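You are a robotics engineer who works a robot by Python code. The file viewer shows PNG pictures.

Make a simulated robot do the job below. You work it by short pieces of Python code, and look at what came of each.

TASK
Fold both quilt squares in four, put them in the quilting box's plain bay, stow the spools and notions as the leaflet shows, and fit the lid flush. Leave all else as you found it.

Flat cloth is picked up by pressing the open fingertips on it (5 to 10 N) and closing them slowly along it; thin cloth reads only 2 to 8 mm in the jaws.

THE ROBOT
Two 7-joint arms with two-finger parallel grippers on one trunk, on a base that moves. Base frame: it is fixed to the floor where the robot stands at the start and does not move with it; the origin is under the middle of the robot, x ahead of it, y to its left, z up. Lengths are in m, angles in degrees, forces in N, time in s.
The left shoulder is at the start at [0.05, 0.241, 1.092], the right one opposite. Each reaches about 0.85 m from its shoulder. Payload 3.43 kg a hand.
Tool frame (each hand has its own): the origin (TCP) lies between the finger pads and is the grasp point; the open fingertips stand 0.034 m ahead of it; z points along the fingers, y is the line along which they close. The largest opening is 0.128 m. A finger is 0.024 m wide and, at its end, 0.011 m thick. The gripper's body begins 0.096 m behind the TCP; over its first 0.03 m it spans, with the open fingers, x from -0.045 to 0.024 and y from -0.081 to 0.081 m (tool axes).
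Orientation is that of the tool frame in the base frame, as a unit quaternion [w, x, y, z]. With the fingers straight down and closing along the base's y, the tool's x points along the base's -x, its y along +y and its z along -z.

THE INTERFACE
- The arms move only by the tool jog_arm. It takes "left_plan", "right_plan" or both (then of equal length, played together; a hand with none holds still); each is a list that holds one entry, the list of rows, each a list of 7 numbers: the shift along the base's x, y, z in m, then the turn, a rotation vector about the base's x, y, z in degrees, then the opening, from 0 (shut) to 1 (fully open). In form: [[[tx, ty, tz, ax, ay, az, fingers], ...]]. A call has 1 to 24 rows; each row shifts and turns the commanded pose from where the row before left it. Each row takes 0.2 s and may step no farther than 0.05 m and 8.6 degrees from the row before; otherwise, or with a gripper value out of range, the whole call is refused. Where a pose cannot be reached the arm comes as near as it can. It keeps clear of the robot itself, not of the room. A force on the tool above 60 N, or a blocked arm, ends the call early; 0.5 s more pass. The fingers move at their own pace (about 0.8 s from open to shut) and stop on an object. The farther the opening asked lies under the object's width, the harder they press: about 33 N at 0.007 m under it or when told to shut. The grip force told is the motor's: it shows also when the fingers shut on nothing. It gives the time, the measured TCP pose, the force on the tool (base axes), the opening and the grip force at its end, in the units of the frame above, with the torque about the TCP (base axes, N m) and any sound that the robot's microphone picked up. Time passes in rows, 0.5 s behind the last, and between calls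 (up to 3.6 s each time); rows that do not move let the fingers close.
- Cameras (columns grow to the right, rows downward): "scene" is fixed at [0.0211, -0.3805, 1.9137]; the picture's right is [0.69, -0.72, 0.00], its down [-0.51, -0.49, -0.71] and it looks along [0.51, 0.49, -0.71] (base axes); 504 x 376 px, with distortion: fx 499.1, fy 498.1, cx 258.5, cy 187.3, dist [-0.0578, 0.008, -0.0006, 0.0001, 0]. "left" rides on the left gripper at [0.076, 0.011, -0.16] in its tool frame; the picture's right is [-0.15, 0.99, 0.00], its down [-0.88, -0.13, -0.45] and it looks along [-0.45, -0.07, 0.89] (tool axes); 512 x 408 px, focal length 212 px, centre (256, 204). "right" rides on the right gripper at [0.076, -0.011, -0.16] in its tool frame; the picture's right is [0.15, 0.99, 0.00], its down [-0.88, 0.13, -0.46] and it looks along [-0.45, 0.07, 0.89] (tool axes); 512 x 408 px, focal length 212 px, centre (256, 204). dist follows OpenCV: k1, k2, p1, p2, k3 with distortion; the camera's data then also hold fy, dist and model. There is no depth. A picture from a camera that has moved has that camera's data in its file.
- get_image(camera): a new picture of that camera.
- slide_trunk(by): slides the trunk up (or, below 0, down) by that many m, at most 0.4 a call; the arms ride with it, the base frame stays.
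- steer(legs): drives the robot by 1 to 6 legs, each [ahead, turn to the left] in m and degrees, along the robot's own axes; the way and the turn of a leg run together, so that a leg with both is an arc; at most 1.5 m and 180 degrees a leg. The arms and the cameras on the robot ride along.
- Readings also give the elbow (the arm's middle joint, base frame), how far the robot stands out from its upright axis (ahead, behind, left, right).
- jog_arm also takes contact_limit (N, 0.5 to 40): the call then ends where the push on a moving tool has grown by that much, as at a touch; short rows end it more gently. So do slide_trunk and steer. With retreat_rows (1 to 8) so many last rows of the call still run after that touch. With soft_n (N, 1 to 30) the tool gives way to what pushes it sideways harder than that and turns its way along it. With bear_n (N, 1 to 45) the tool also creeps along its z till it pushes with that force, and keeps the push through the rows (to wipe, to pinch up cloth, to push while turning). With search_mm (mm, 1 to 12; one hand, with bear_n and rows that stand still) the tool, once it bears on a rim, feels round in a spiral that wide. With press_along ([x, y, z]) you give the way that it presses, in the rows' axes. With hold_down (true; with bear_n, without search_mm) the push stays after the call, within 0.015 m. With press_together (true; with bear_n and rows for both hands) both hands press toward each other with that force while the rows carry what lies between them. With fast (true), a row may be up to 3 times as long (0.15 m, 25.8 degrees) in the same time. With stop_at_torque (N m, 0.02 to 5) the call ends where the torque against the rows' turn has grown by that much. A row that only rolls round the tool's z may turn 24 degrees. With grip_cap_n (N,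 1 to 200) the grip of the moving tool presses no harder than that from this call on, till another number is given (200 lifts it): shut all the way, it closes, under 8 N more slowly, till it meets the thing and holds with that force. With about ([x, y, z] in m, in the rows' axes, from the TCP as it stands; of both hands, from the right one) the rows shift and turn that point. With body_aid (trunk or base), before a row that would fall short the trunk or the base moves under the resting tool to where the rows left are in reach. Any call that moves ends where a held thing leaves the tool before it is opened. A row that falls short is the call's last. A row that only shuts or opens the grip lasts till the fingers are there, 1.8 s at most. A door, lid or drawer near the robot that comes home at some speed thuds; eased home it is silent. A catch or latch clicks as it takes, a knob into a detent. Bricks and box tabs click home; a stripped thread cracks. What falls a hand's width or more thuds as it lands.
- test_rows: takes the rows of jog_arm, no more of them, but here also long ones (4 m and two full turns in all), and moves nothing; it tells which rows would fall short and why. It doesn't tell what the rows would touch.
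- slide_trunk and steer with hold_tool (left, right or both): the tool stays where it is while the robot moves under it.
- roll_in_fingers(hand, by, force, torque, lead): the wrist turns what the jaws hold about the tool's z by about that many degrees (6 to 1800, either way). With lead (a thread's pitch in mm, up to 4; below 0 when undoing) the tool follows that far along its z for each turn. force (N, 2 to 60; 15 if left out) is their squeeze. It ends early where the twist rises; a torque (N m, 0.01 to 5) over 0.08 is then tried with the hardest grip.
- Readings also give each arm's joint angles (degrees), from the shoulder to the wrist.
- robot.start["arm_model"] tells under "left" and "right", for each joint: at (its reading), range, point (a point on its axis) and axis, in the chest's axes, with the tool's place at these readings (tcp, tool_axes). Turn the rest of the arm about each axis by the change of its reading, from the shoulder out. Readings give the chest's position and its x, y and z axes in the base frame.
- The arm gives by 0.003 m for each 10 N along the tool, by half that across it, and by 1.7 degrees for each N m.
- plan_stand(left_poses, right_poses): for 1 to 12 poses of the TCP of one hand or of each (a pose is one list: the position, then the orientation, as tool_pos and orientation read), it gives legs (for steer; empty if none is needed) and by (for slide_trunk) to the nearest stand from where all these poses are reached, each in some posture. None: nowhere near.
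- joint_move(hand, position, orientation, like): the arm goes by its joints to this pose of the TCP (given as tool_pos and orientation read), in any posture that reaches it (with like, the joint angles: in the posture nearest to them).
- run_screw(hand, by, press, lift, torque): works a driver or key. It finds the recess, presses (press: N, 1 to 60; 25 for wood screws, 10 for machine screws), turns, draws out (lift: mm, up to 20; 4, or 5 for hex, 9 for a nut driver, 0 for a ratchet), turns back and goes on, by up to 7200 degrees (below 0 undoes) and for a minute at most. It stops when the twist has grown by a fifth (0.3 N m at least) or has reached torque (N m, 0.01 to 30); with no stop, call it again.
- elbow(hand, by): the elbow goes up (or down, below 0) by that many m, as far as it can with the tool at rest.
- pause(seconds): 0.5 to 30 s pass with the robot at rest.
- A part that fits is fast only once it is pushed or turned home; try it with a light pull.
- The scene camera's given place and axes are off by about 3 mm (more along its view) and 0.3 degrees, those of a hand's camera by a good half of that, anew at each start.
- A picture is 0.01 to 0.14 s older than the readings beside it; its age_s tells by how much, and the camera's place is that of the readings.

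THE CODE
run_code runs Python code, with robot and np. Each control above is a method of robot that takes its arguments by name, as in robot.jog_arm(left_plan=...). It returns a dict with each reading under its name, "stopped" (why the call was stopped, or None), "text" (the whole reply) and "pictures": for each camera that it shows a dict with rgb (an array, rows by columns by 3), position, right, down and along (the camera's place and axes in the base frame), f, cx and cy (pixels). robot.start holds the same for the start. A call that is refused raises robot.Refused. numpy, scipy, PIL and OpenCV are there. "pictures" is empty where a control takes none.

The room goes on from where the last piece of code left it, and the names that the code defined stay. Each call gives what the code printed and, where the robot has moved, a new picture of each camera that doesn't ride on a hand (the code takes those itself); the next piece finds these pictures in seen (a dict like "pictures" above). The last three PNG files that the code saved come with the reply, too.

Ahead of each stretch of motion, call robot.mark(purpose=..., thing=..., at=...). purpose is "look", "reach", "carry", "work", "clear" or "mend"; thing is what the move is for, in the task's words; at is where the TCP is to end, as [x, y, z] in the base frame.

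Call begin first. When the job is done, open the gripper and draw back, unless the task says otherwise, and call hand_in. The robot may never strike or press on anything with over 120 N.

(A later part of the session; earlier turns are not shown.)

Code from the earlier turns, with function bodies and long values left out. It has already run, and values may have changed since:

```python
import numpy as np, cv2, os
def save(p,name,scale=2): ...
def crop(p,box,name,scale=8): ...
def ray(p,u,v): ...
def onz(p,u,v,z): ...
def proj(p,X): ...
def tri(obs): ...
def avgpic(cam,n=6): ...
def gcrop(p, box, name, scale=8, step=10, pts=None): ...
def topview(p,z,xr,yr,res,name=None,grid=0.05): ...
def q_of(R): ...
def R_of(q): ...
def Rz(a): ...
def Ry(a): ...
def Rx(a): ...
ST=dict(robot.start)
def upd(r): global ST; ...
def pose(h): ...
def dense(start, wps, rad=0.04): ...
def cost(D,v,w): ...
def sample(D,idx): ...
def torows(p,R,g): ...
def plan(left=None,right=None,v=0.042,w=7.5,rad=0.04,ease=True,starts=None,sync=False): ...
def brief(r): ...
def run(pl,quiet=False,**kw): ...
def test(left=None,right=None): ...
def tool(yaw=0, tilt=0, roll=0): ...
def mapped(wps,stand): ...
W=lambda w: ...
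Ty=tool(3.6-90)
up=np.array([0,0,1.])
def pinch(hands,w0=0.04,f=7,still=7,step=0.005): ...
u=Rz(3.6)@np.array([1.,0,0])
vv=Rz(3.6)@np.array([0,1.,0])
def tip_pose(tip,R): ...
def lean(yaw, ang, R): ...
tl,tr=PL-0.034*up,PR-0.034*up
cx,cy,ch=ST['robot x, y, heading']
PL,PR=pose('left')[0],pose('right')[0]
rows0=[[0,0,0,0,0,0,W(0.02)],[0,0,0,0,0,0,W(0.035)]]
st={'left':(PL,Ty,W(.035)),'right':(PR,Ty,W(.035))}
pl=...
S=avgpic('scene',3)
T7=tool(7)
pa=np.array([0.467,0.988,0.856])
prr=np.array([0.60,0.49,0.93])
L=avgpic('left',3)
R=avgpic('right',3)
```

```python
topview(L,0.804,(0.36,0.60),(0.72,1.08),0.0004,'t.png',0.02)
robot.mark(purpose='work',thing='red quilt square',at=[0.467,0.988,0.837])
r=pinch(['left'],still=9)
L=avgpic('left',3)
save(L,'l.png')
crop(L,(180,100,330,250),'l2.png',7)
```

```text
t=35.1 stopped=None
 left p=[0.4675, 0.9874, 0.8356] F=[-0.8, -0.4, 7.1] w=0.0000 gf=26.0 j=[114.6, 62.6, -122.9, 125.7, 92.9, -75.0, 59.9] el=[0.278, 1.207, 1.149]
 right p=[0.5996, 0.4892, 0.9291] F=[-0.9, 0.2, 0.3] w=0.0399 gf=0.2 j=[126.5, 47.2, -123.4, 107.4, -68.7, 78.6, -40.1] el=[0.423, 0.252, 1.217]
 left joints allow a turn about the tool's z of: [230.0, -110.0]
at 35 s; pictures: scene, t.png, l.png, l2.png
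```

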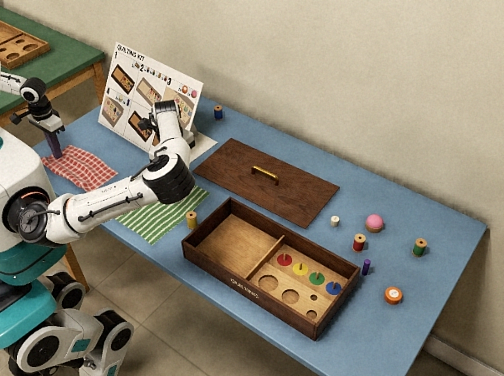

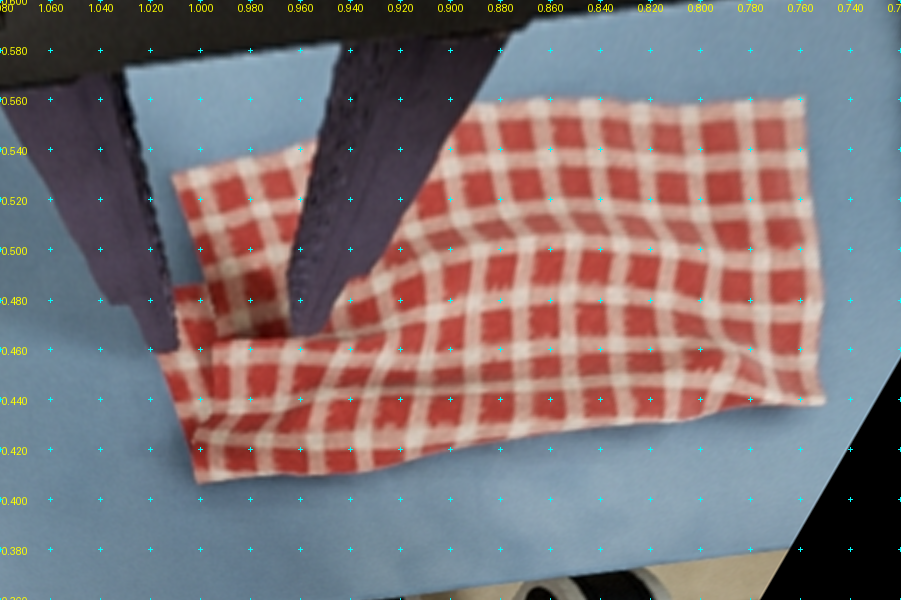

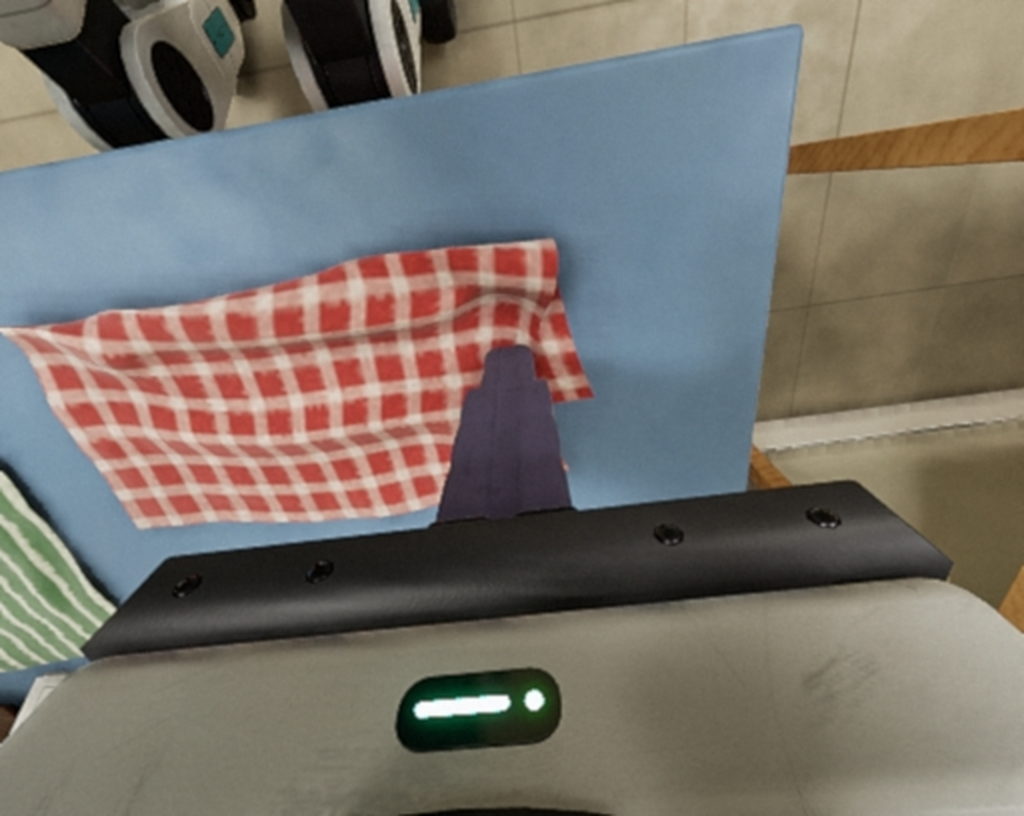

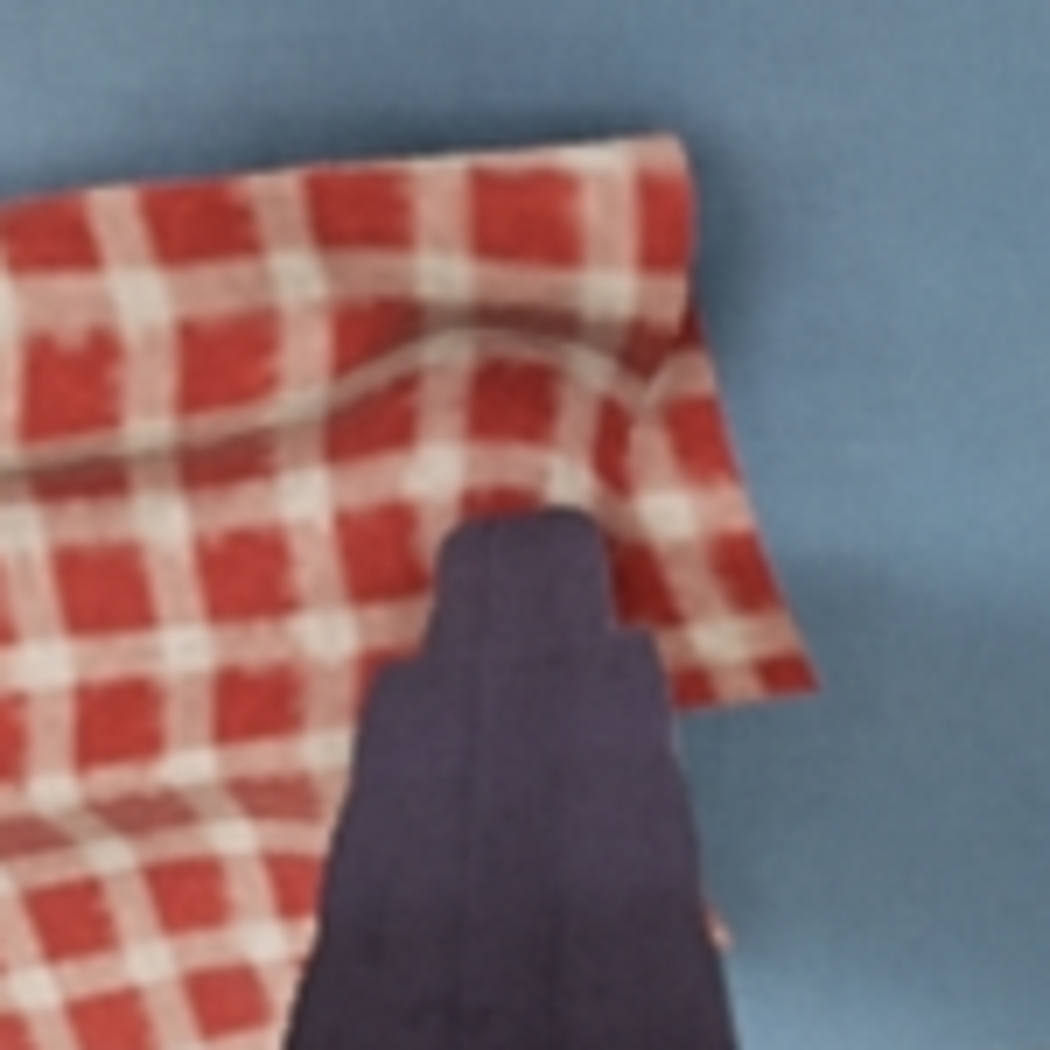

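```python
topview(L,0.804,(0.36,0.60),(0.72,1.08),0.0004,'t2.png',0.02)
S=avgpic('scene',8)
crop(S,(35,130,130,200),'s.png',12)
print(r['text'])
```

```text
clock: 35.1
left_tool_pos: [0.4675, 0.9874, 0.8356]
left_orientation: [-0.001, -0.059, 0.998, 0.001]
left_force: [-0.8, -0.4, 7.1]
left_mean force: [-1.03, 0.12, 3.3]
left_ft_torque: [0.03, -0.32, 0.33]
left_gripper_width: 0.0
left_grasp_force: 26.0
left_joint angles: [114.6, 62.6, -122.9, 125.7, 92.9, -75.0, 59.9]
left_elbow: [0.278, 1.207, 1.149]
right_tool_pos: [0.5996, 0.4892, 0.9291]
right_orientation: [0.003, 0.661, 0.751, 0.001]
right_force: [-0.9, 0.2, 0.3]
right_mean force: [-0.84, 0.2, 0.26]
right_ft_torque: [0.12, -0.24, 0.0]
right_gripper_width: 0.0399
right_grasp_force: 0.2
right_joint angles: [126.5, 47.2, -123.4, 107.4, -68.7, 78.6, -40.1]
right_elbow: [0.423, 0.252, 1.217]
left joints allow a turn about the tool's z of: [230.0, -110.0]
trunk travel left (down, up): [-0.263, 0.138]
robot x, y, heading: [0.1387, 0.6819, 6.1]
stands out: [0.5, 0.28, 0.58, 0.53]
chest position: [0.1375, 0.6797, 1.0932]
chest axes: [[0.9939, 0.1104, 0.0003], [-0.1104, 0.9939, 0.0003], [-0.0002, -0.0003, 1.0]]
at 35 s; pictures: t2.png, s.png
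```

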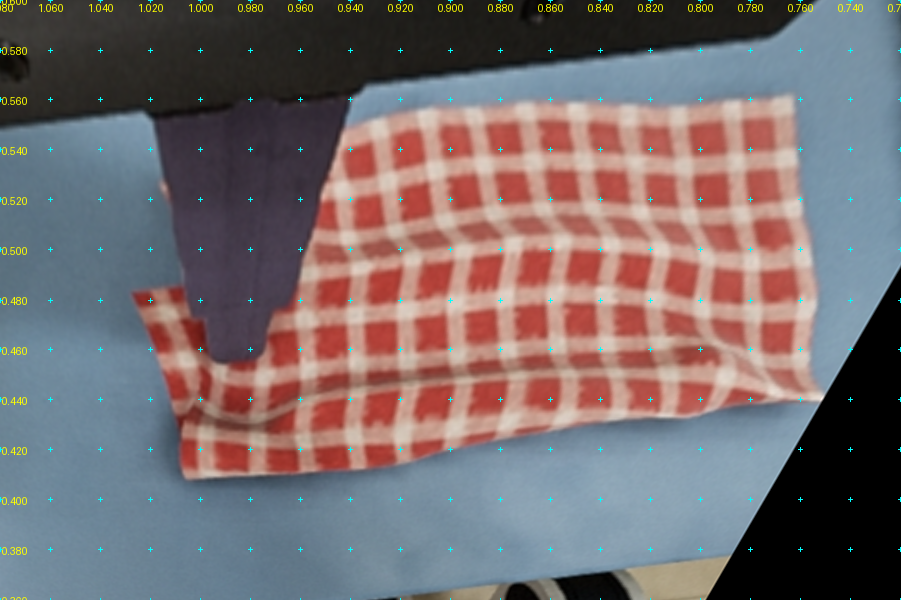

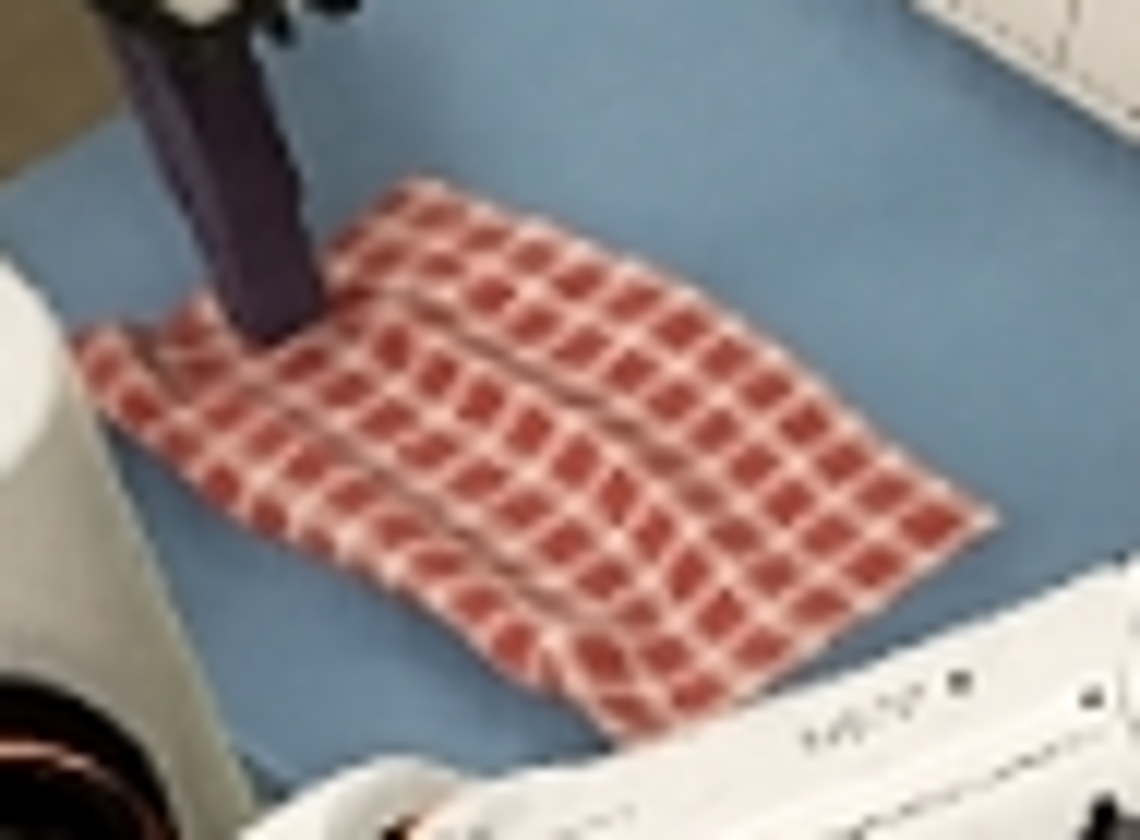

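```python
robot.mark(purpose='mend',thing='red quilt square',at=[0.467,0.984,0.837])
r=run({'left':[[0,0,0.008,0,0,0,0],[0,-0.003,0.002,0,0,0,W(.04)],[0,0,-0.003,0,0,0,W(.04)]]})
r=run({'left':[[0,0,0,0,0,0,W(.04)]]*8},bear_n=9,hold_down=True)
print(r['left_mean force'])
L=avgpic('left',3)
crop(L,(180,100,330,250),'l2.png',7)
```

```text
t=36.2 stopped=None
 left p=[0.4671, 0.9848, 0.8408] F=[-1.5, 0.6, 1.1] w=0.0399 gf=0.1 j=[115.0, 62.3, -122.2, 126.0, 93.6, -75.7, 60.4] el=[0.279, 1.207, 1.151]
 right p=[0.5998, 0.4893, 0.9292] F=[-1.0, 0.1, 0.5] w=0.0399 gf=0.0 j=[126.5, 47.2, -123.4, 107.3, -68.7, 78.6, -40.1] el=[0.423, 0.252, 1.217]
 left joints allow a turn about the tool's z of: [230.0, -110.0]
t=37.9 stopped=None
 left p=[0.4675, 0.9845, 0.8349] F=[-3.0, 1.3, 9.5] w=0.0399 gf=0.1 j=[114.0, 62.3, -122.4, 125.9, 92.6, -74.8, 60.5] el=[0.28, 1.207, 1.148]
 right p=[0.5994, 0.4892, 0.9292] F=[-0.8, -0.1, 0.5] w=0.0399 gf=0.2 j=[126.4, 47.2, -123.5, 107.4, -68.7, 78.6, -40.1] el=[0.423, 0.252, 1.217]
 left joints allow a turn about the tool's z of: [230.0, -110.0]
[-1.93, 0.6, 4.99]
at 38 s; pictures: scene, l2.png
```

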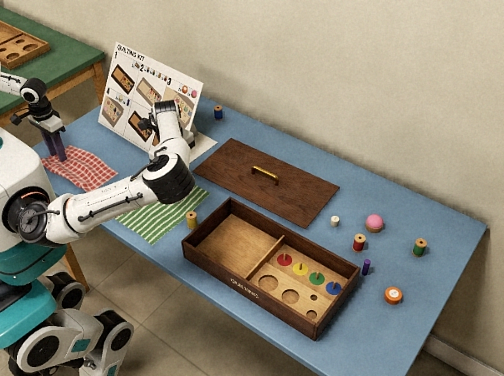

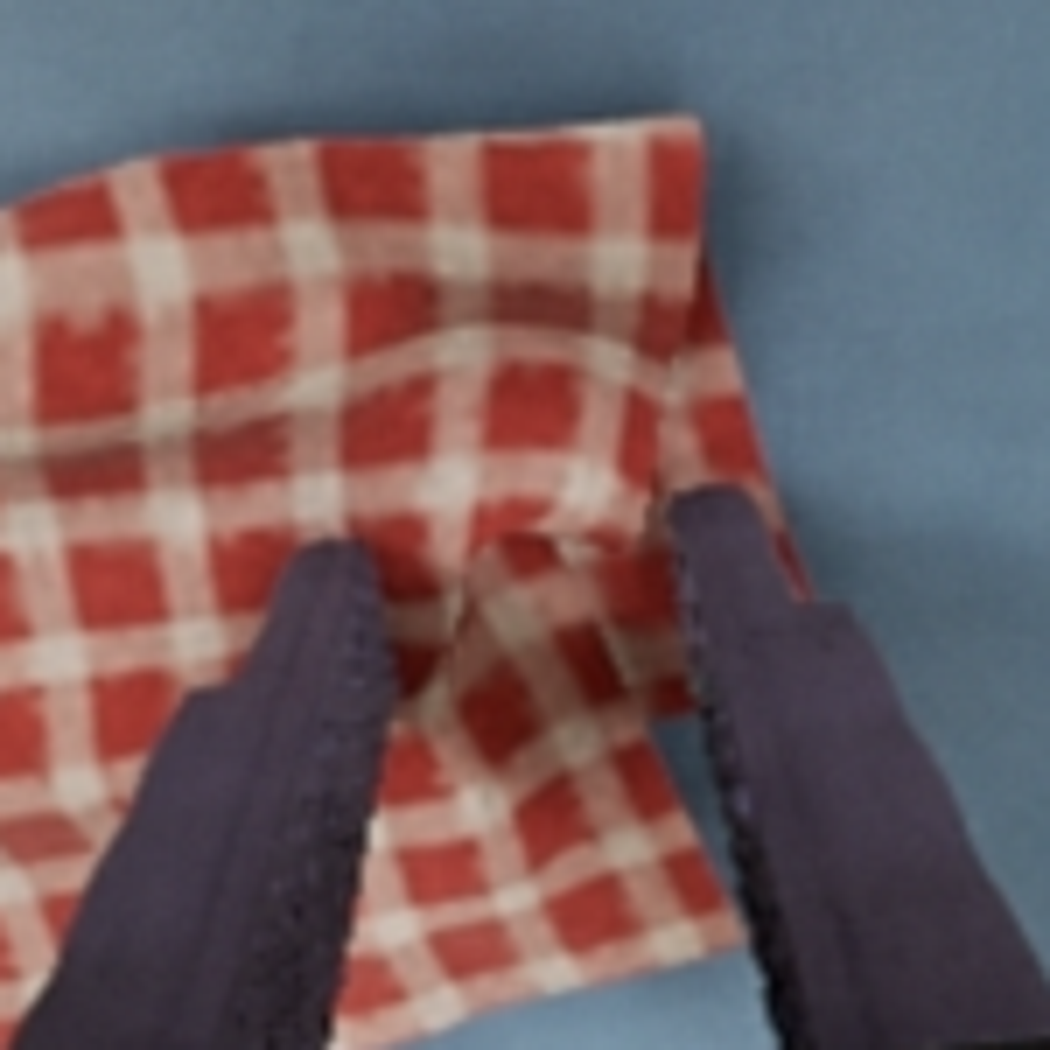

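```python
robot.mark(purpose='work',thing='red quilt square',at=[0.467,0.984,0.835])
r=pinch(['left'],f=9,still=1)
print(r['left_mean force'])
L=avgpic('left',3)
save(L,'l.png')
crop(L,(180,100,330,250),'l2.png',7)
```

```text
t=41.7 stopped=None
 left p=[0.468, 0.9837, 0.8348] F=[-2.4, -1.5, 9.2] w=0.0096 gf=33.2 j=[113.8, 62.6, -122.2, 126.0, 92.4, -74.5, 60.8] el=[0.279, 1.207, 1.147]
 right p=[0.5995, 0.489, 0.9292] F=[-0.9, -0.8, 0.3] w=0.0399 gf=0.1 j=[126.5, 47.2, -123.4, 107.4, -68.7, 78.6, -40.1] el=[0.423, 0.252, 1.217]
 left joints allow a turn about the tool's z of: [230.0, -110.0]
[-1.92, -1.1, 8.57]
at 42 s; pictures: scene, l.png, l2.png
```

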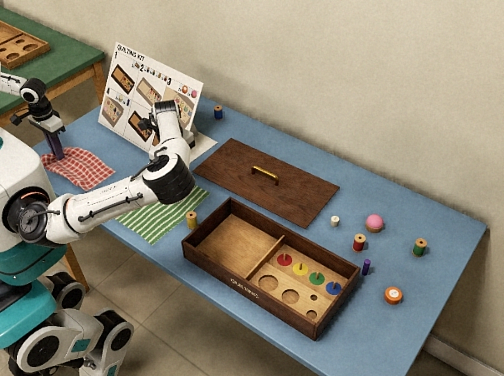

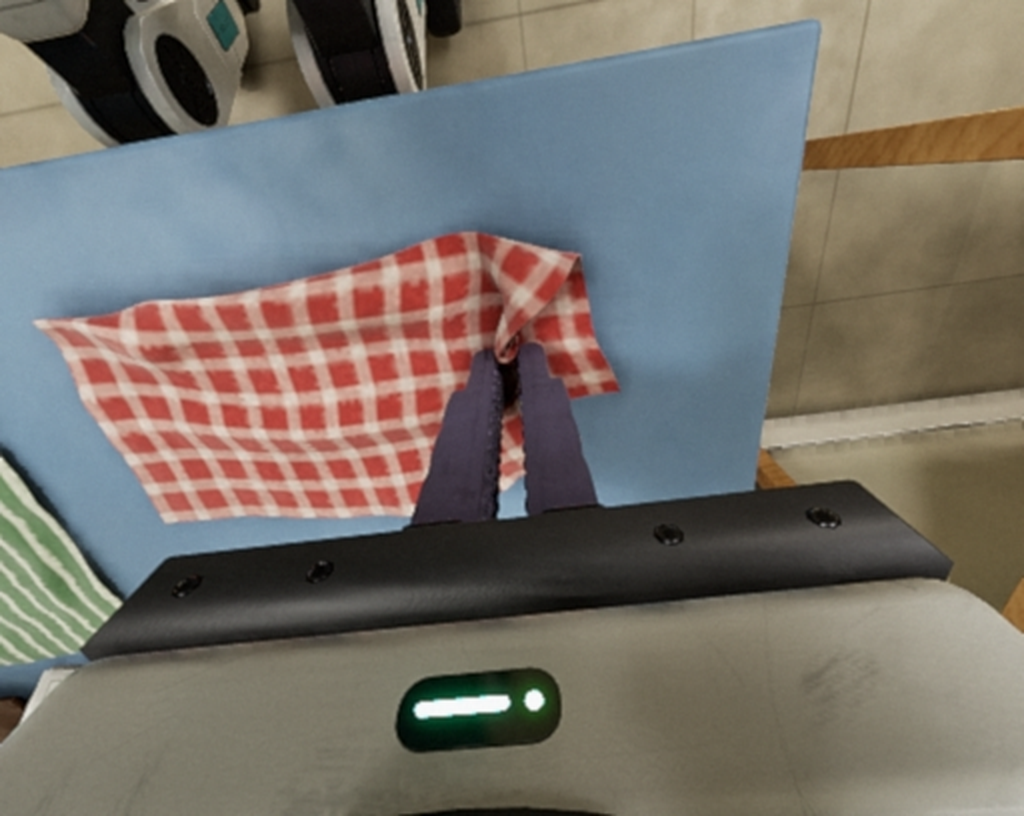

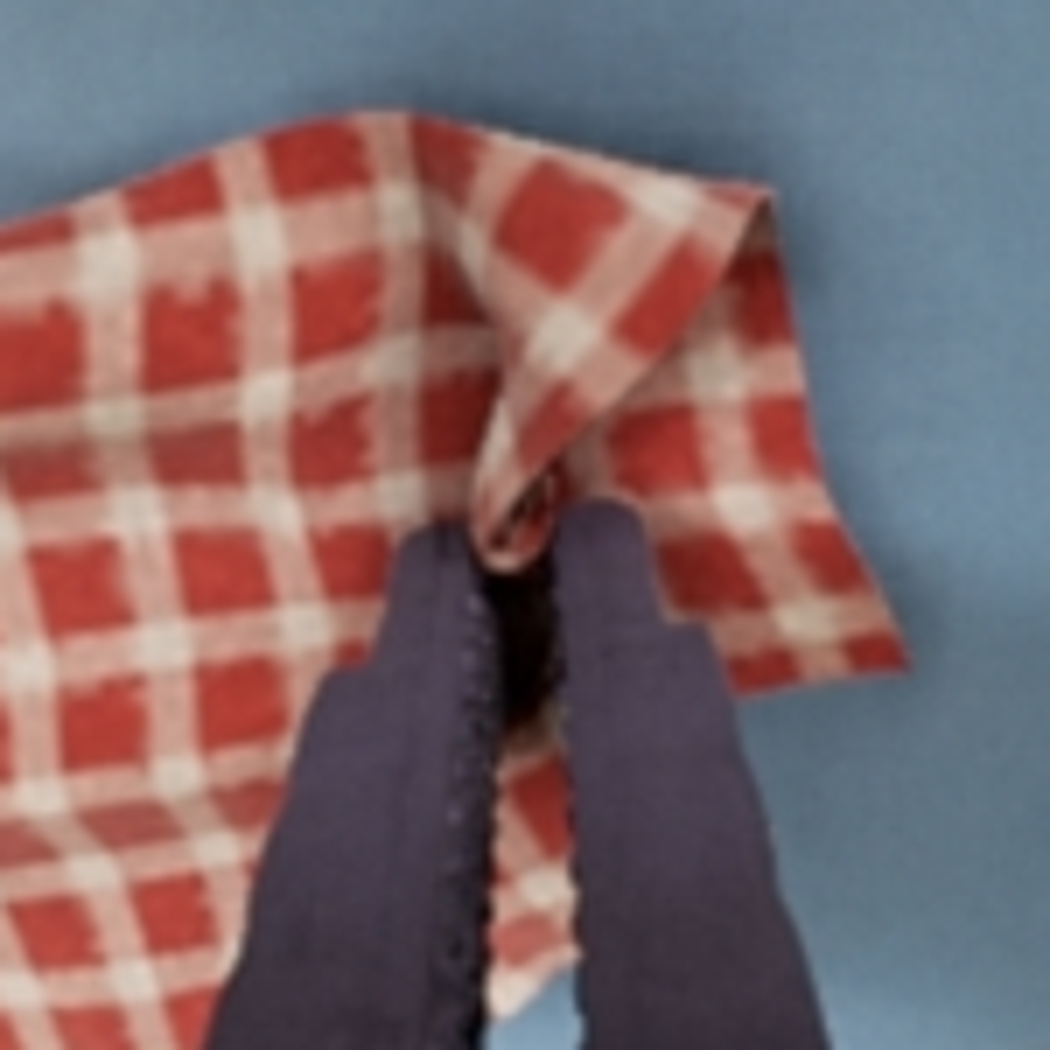

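```python
P0=pose('left')[0]
u7=Rz(7)@np.array([1.,0,0]); v7=Rz(7)@np.array([0,1.,0])
robot.mark(purpose='work',thing='red quilt square',at=[0.505,0.79,0.853])
r=run(plan(left=[(P0+0.03*up-0.004*v7,T7,0),(P0+0.06*up-0.025*v7,T7,0)],v=0.02))
L=avgpic('left',3);S=avgpic('scene',6)
save(L,'l.png')
crop(S,(30,120,130,200),'s.png',12)
```

```text
t=43.2 stopped=None
 left p=[0.4699, 0.9598, 0.8904] F=[0.4, 1.0, -1.0] w=0.0093 gf=31.8 j=[118.5, 58.5, -115.9, 125.5, 101.8, -81.2, 63.3] el=[0.292, 1.196, 1.17]
 right p=[0.5998, 0.4894, 0.9292] F=[-0.8, -0.4, 0.5] w=0.0399 gf=0.0 j=[126.5, 47.2, -123.4, 107.3, -68.7, 78.6, -40.1] el=[0.423, 0.252, 1.217]
 left joints allow a turn about the tool's z of: [230.0, -110.0]
at 43 s; pictures: scene, l.png, s.png
```

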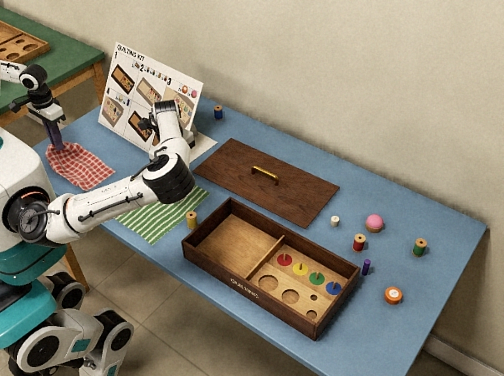

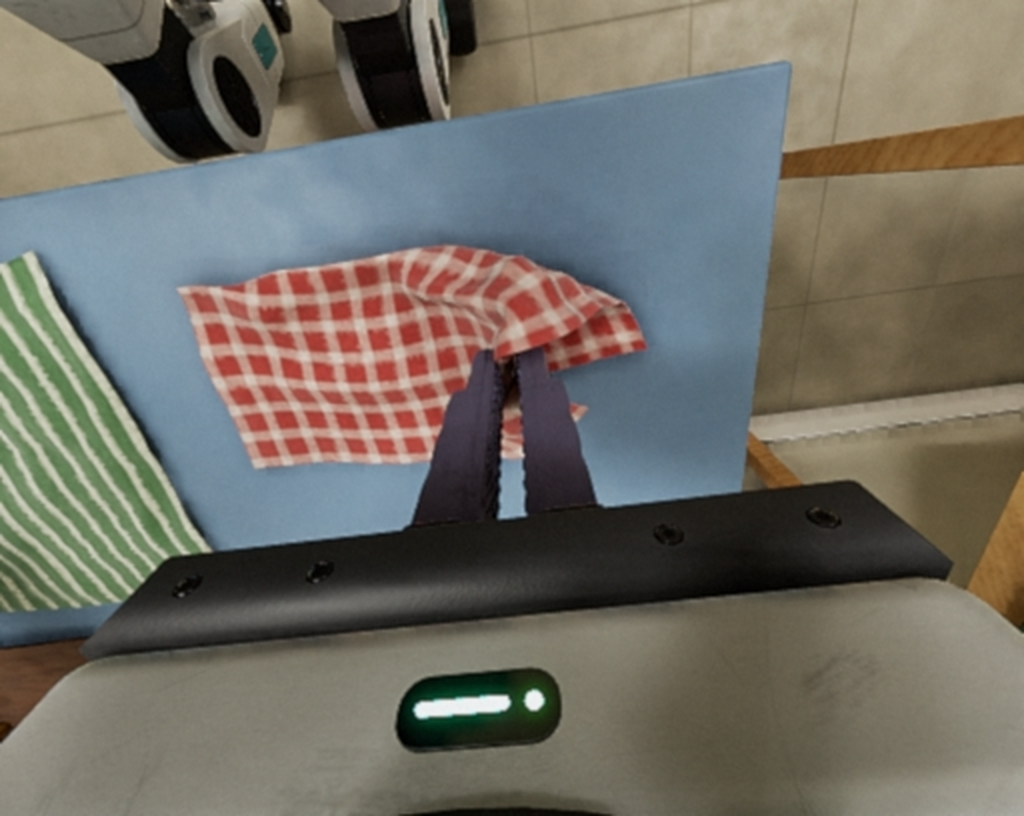

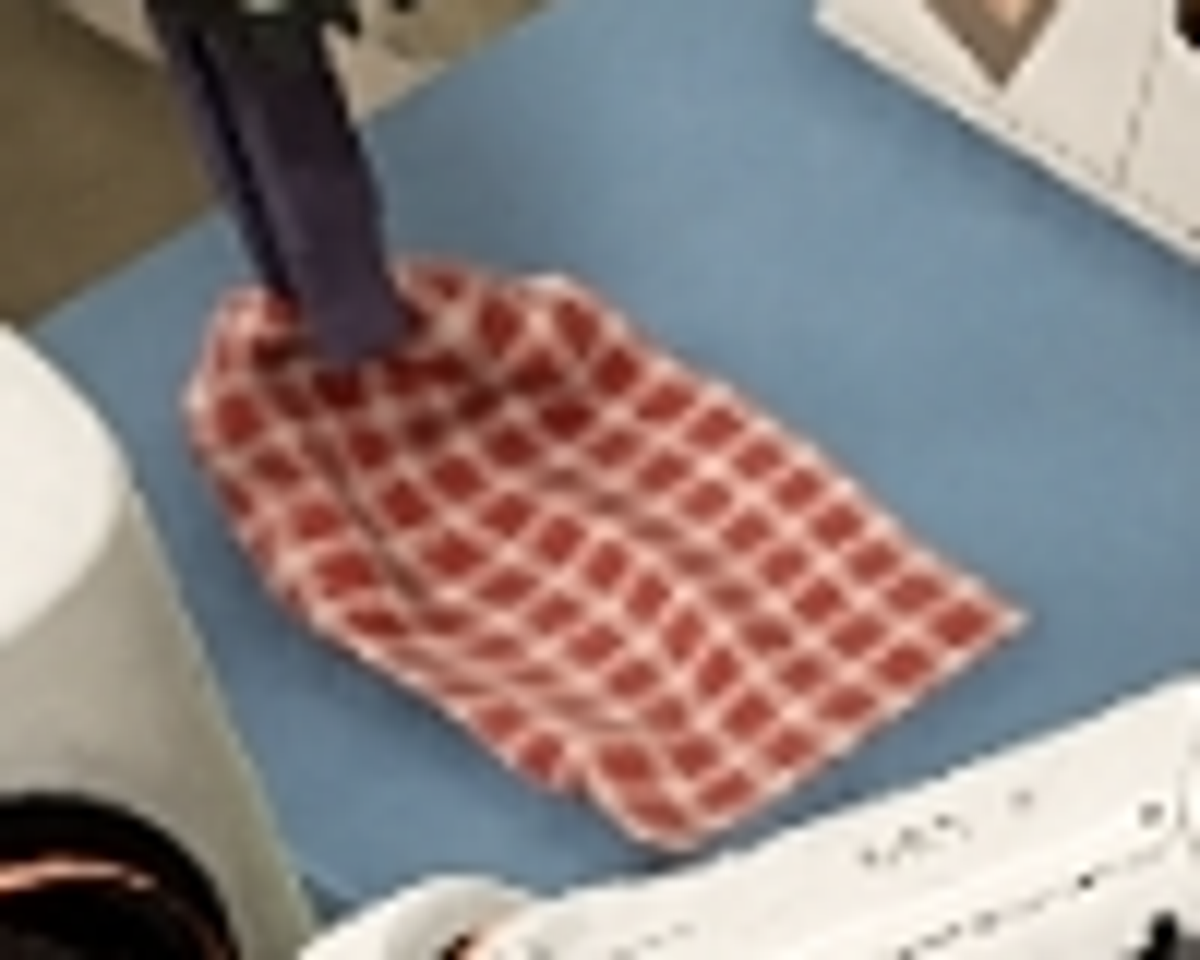

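```python
print('bottom corner',onz(L,324,175,0.803),'right far',onz(L,127,233,0.804),'right nose',onz(L,89,144,0.812))
robot.mark(purpose='mend',thing='red quilt square',at=[0.418,0.995,0.848])
r=run(plan(left=[([0.43,0.98,0.885],T7,0),([0.416,0.997,0.848],T7,0)],v=0.02))
L=avgpic('left',3);S=avgpic('scene',6)
save(L,'l.png')
topview(L,0.804,(0.33,0.60),(0.72,1.08),0.0004,'t2.png',0.02)
crop(S,(30,120,130,200),'s.png',12)
```

```text
bottom corner [0.4807 1.0426 0.803 ] right far [0.5591 0.777  0.804 ] right nose [0.4356 0.7757 0.812 ]
t=44.9 stopped=None
 left p=[0.4161, 0.9971, 0.8476] F=[-1.5, 0.0, -0.1] w=0.0093 gf=31.7 j=[117.2, 72.7, -122.1, 135.9, 91.3, -80.7, 61.6] el=[0.229, 1.225, 1.134]
 right p=[0.5998, 0.4893, 0.9291] F=[-1.1, -0.5, 0.4] w=0.0399 gf=0.0 j=[126.4, 47.2, -123.5, 107.4, -68.7, 78.6, -40.1] el=[0.423, 0.252, 1.217]
 left joints allow a turn about the tool's z of: [230.0, -110.0]
at 45 s; pictures: scene, l.png, t2.png, s.png
```

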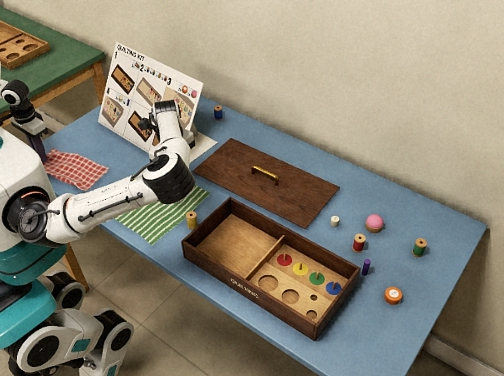

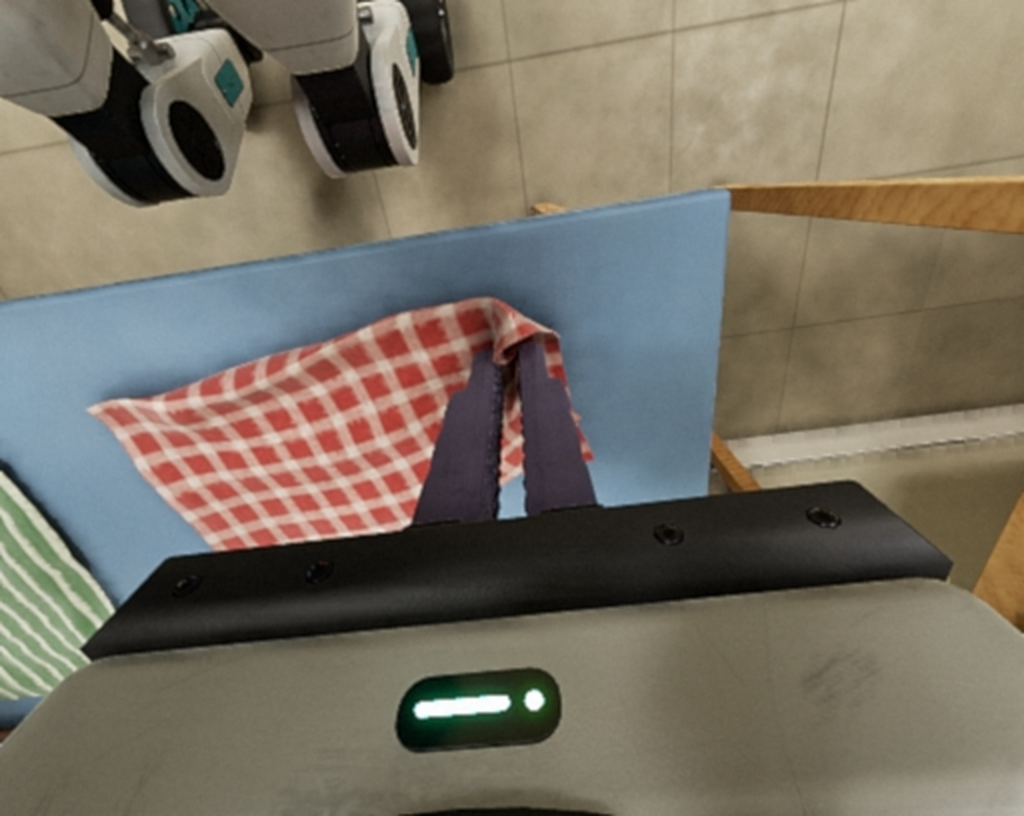

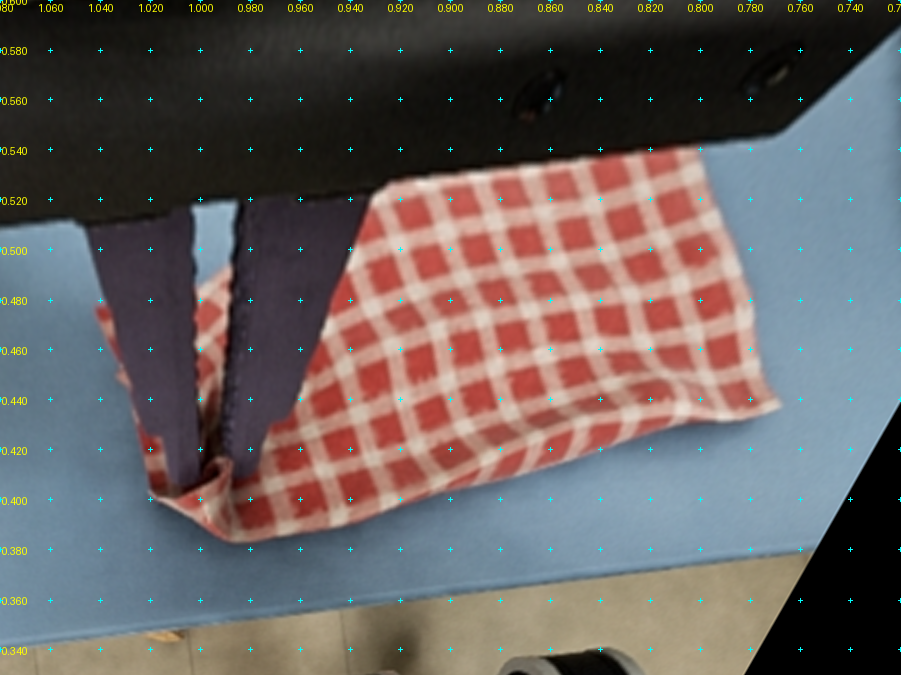

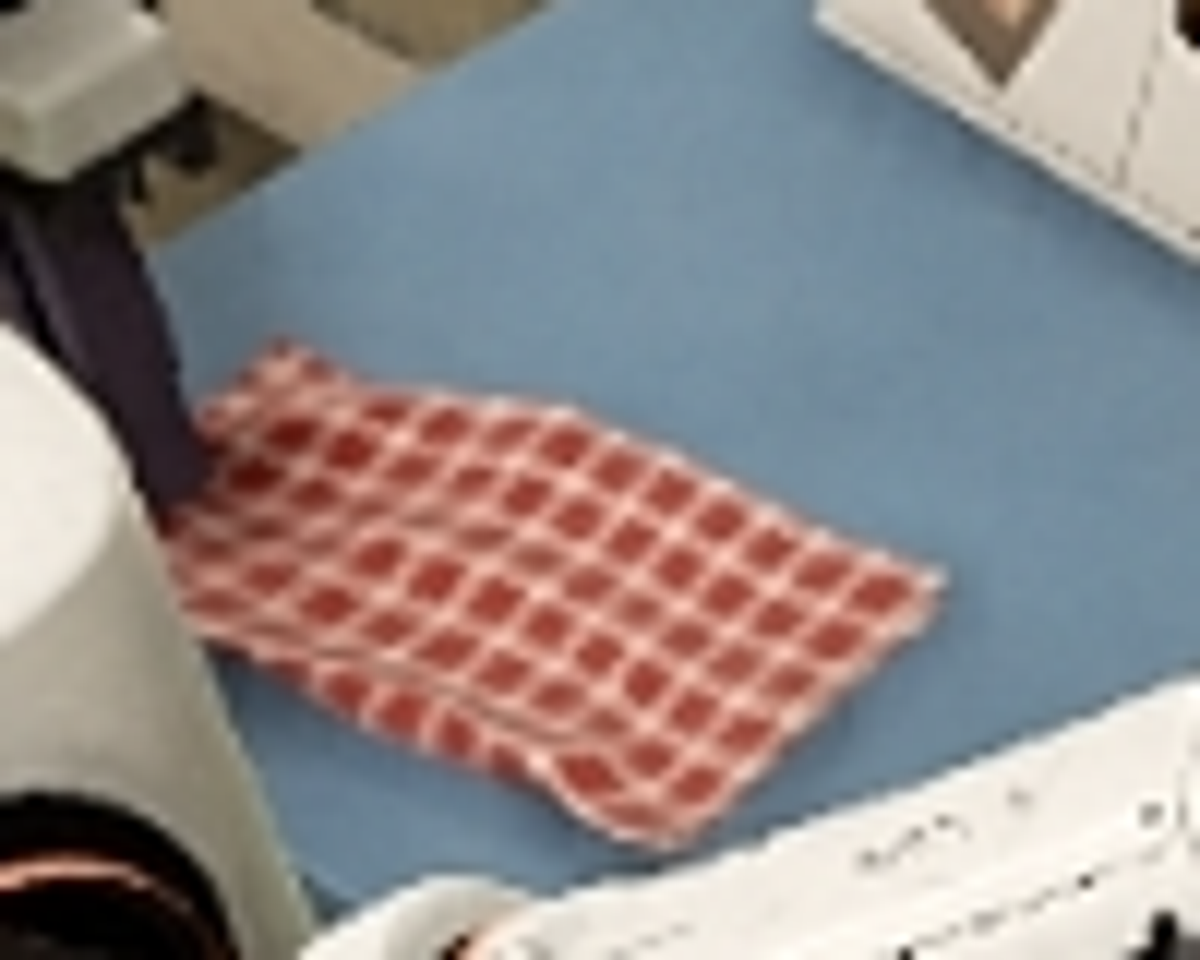

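```python
P0=pose('left')[0]
robot.mark(purpose='clear',thing='red quilt square',at=[0.50,0.90,0.92])
T15=tool(14)
pl=plan(left=[(P0+0.05*up,T7,W(.045)),([0.49,0.905,0.92],T15,W(.08))],v=0.035,starts={'left':(P0,T7,W(.035))})
r=run({'left':[[0,0,0,0,0,0,W(.022)],[0,0,0,0,0,0,W(.035)]]+pl['left']})
L=avgpic('left',3);S=avgpic('scene',6)
save(L,'l.png')
topview(L,0.806,(0.33,0.60),(0.72,1.08),0.0004,'t2.png',0.02)
crop(S,(30,120,130,200),'s.png',12)
```

```text
t=47.2 stopped=None
 left p=[0.4908, 0.9051, 0.9203] F=[-1.6, 0.2, 0.0] w=0.0804 gf=0.2 j=[121.1, 46.2, -113.3, 120.8, 108.1, -79.9, 76.0] el=[0.335, 1.157, 1.204]
 right p=[0.5998, 0.4895, 0.9292] F=[-0.4, 0.6, 0.2] w=0.0399 gf=0.1 j=[126.5, 47.1, -123.4, 107.3, -68.7, 78.6, -40.1] el=[0.423, 0.252, 1.217]
 left joints allow a turn about the tool's z of: [250.0, -110.0]
at 47 s; pictures: scene, l.png, t2.png, s.png
```

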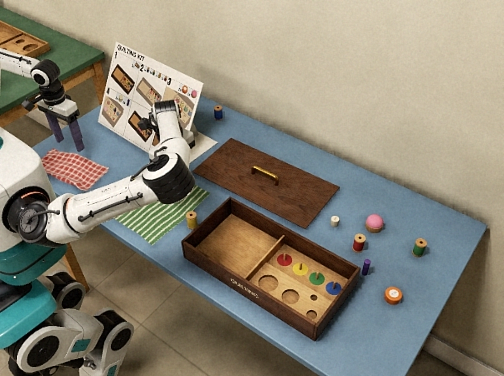

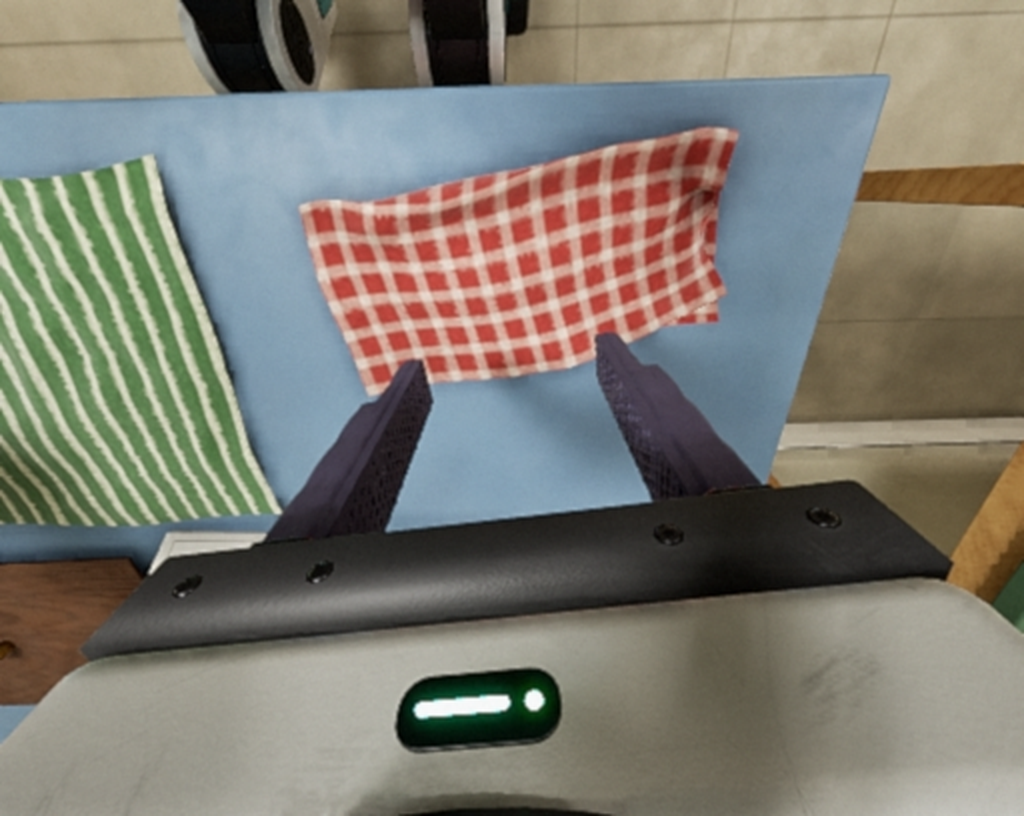

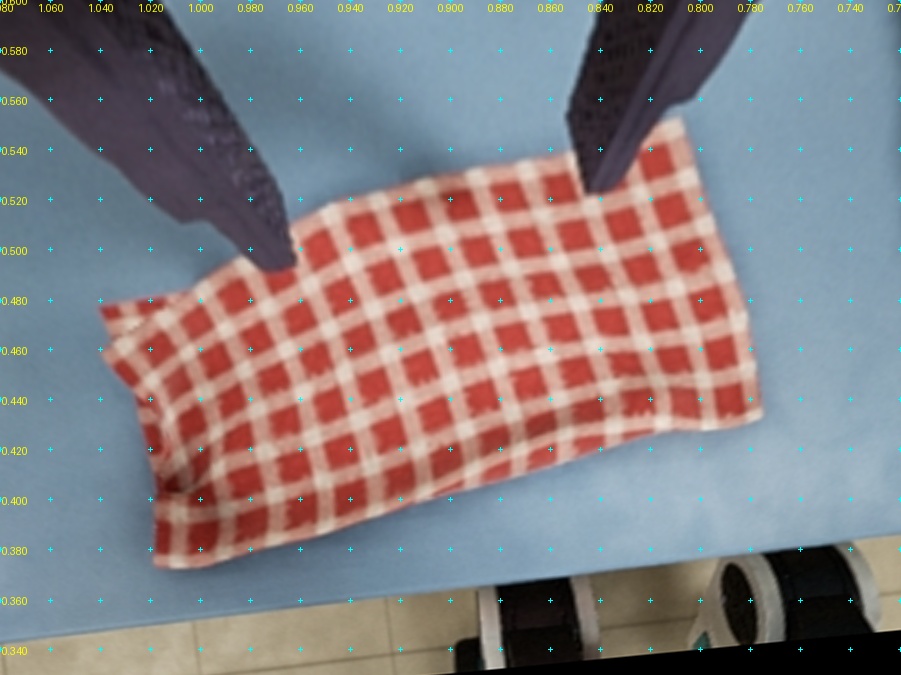

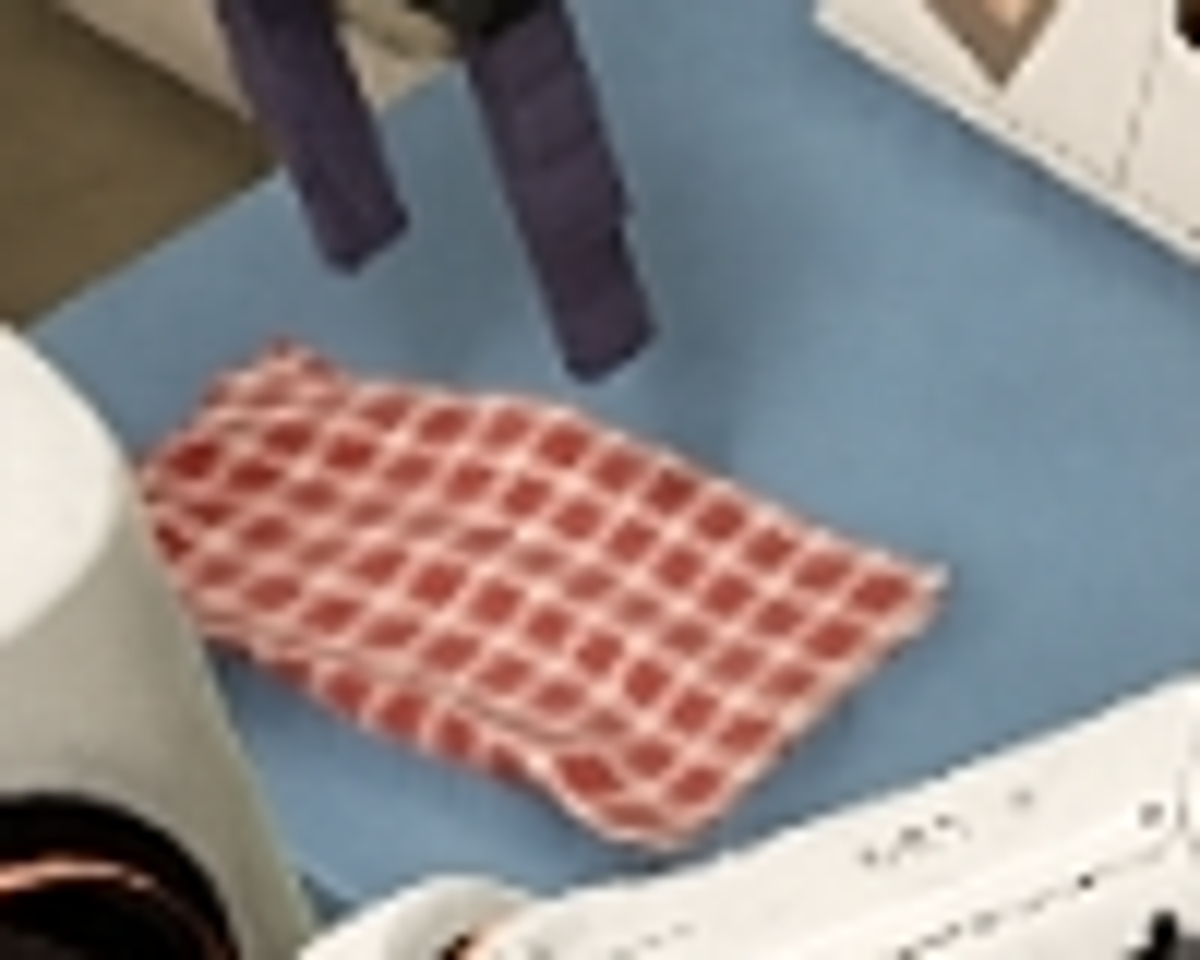

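```python
yaw=15.5
u1=Rz(yaw)@np.array([1.,0,0]); v1=Rz(yaw)@np.array([0,1.,0]); T1=tool(yaw)
A1=np.array([0.4925,0.7905,0.843])+0.045*v1-0.002*u1
print(A1)
B1=np.array([0.432,0.975,0.822])
Tl=lean(yaw-90,40,T1)
test([(A1,T1,W(.05)),((A1+B1)/2+0.11*up,lean(yaw-90,20,T1),0),(tip_pose(B1,Tl),Tl,0)])
robot.mark(purpose='reach',thing='red quilt square',at=list(A1))
r=run(plan(left=[(A1+0.03*up,T1,W(.05)),(A1,T1,W(.05))],v=0.035))
robot.mark(purpose='work',thing='red quilt square',at=list(A1-0.008*up))
r=pinch(['left'],w0=0.05,f=9,still=9)
print(r['left_mean force'])
L=avgpic('left',3)
save(L,'l.png')
topview(L,0.806,(0.33,0.60),(0.72,1.08),0.0004,'t2.png',0.02)
```

```text
[0.4785 0.8333 0.843 ]
every row is in reach
t=48.5 stopped=None
 left p=[0.4779, 0.8334, 0.8428] F=[-0.9, 0.5, 2.0] w=0.0498 gf=0.1 j=[111.6, 32.5, -116.3, 122.2, 98.4, -68.4, 93.3] el=[0.398, 1.104, 1.185]
 right p=[0.5997, 0.4894, 0.9291] F=[-0.2, 1.0, -0.1] w=0.0399 gf=0.2 j=[126.4, 47.2, -123.5, 107.4, -68.8, 78.5, -40.0] el=[0.423, 0.252, 1.217]
 left joints allow a turn about the tool's z of: [260.0, -80.0]
t=54.9 stopped=None
 left p=[0.4785, 0.8326, 0.8348] F=[-0.8, 0.0, 9.5] w=0.0018 gf=33.0 j=[110.3, 32.4, -116.7, 122.0, 97.0, -67.7, 93.5] el=[0.4, 1.103, 1.18]
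 right p=[0.5996, 0.4892, 0.9293] F=[-0.3, 1.1, -0.1] w=0.0399 gf=0.1 j=[126.4, 47.2, -123.5, 107.4, -68.8, 78.5, -40.0] el=[0.423, 0.252, 1.217]
 left joints allow a turn about the tool's z of: [260.0, -80.0]
[-1.59, 0.84, 7.49]
at 55 s; pictures: scene, l.png, t2.png
```

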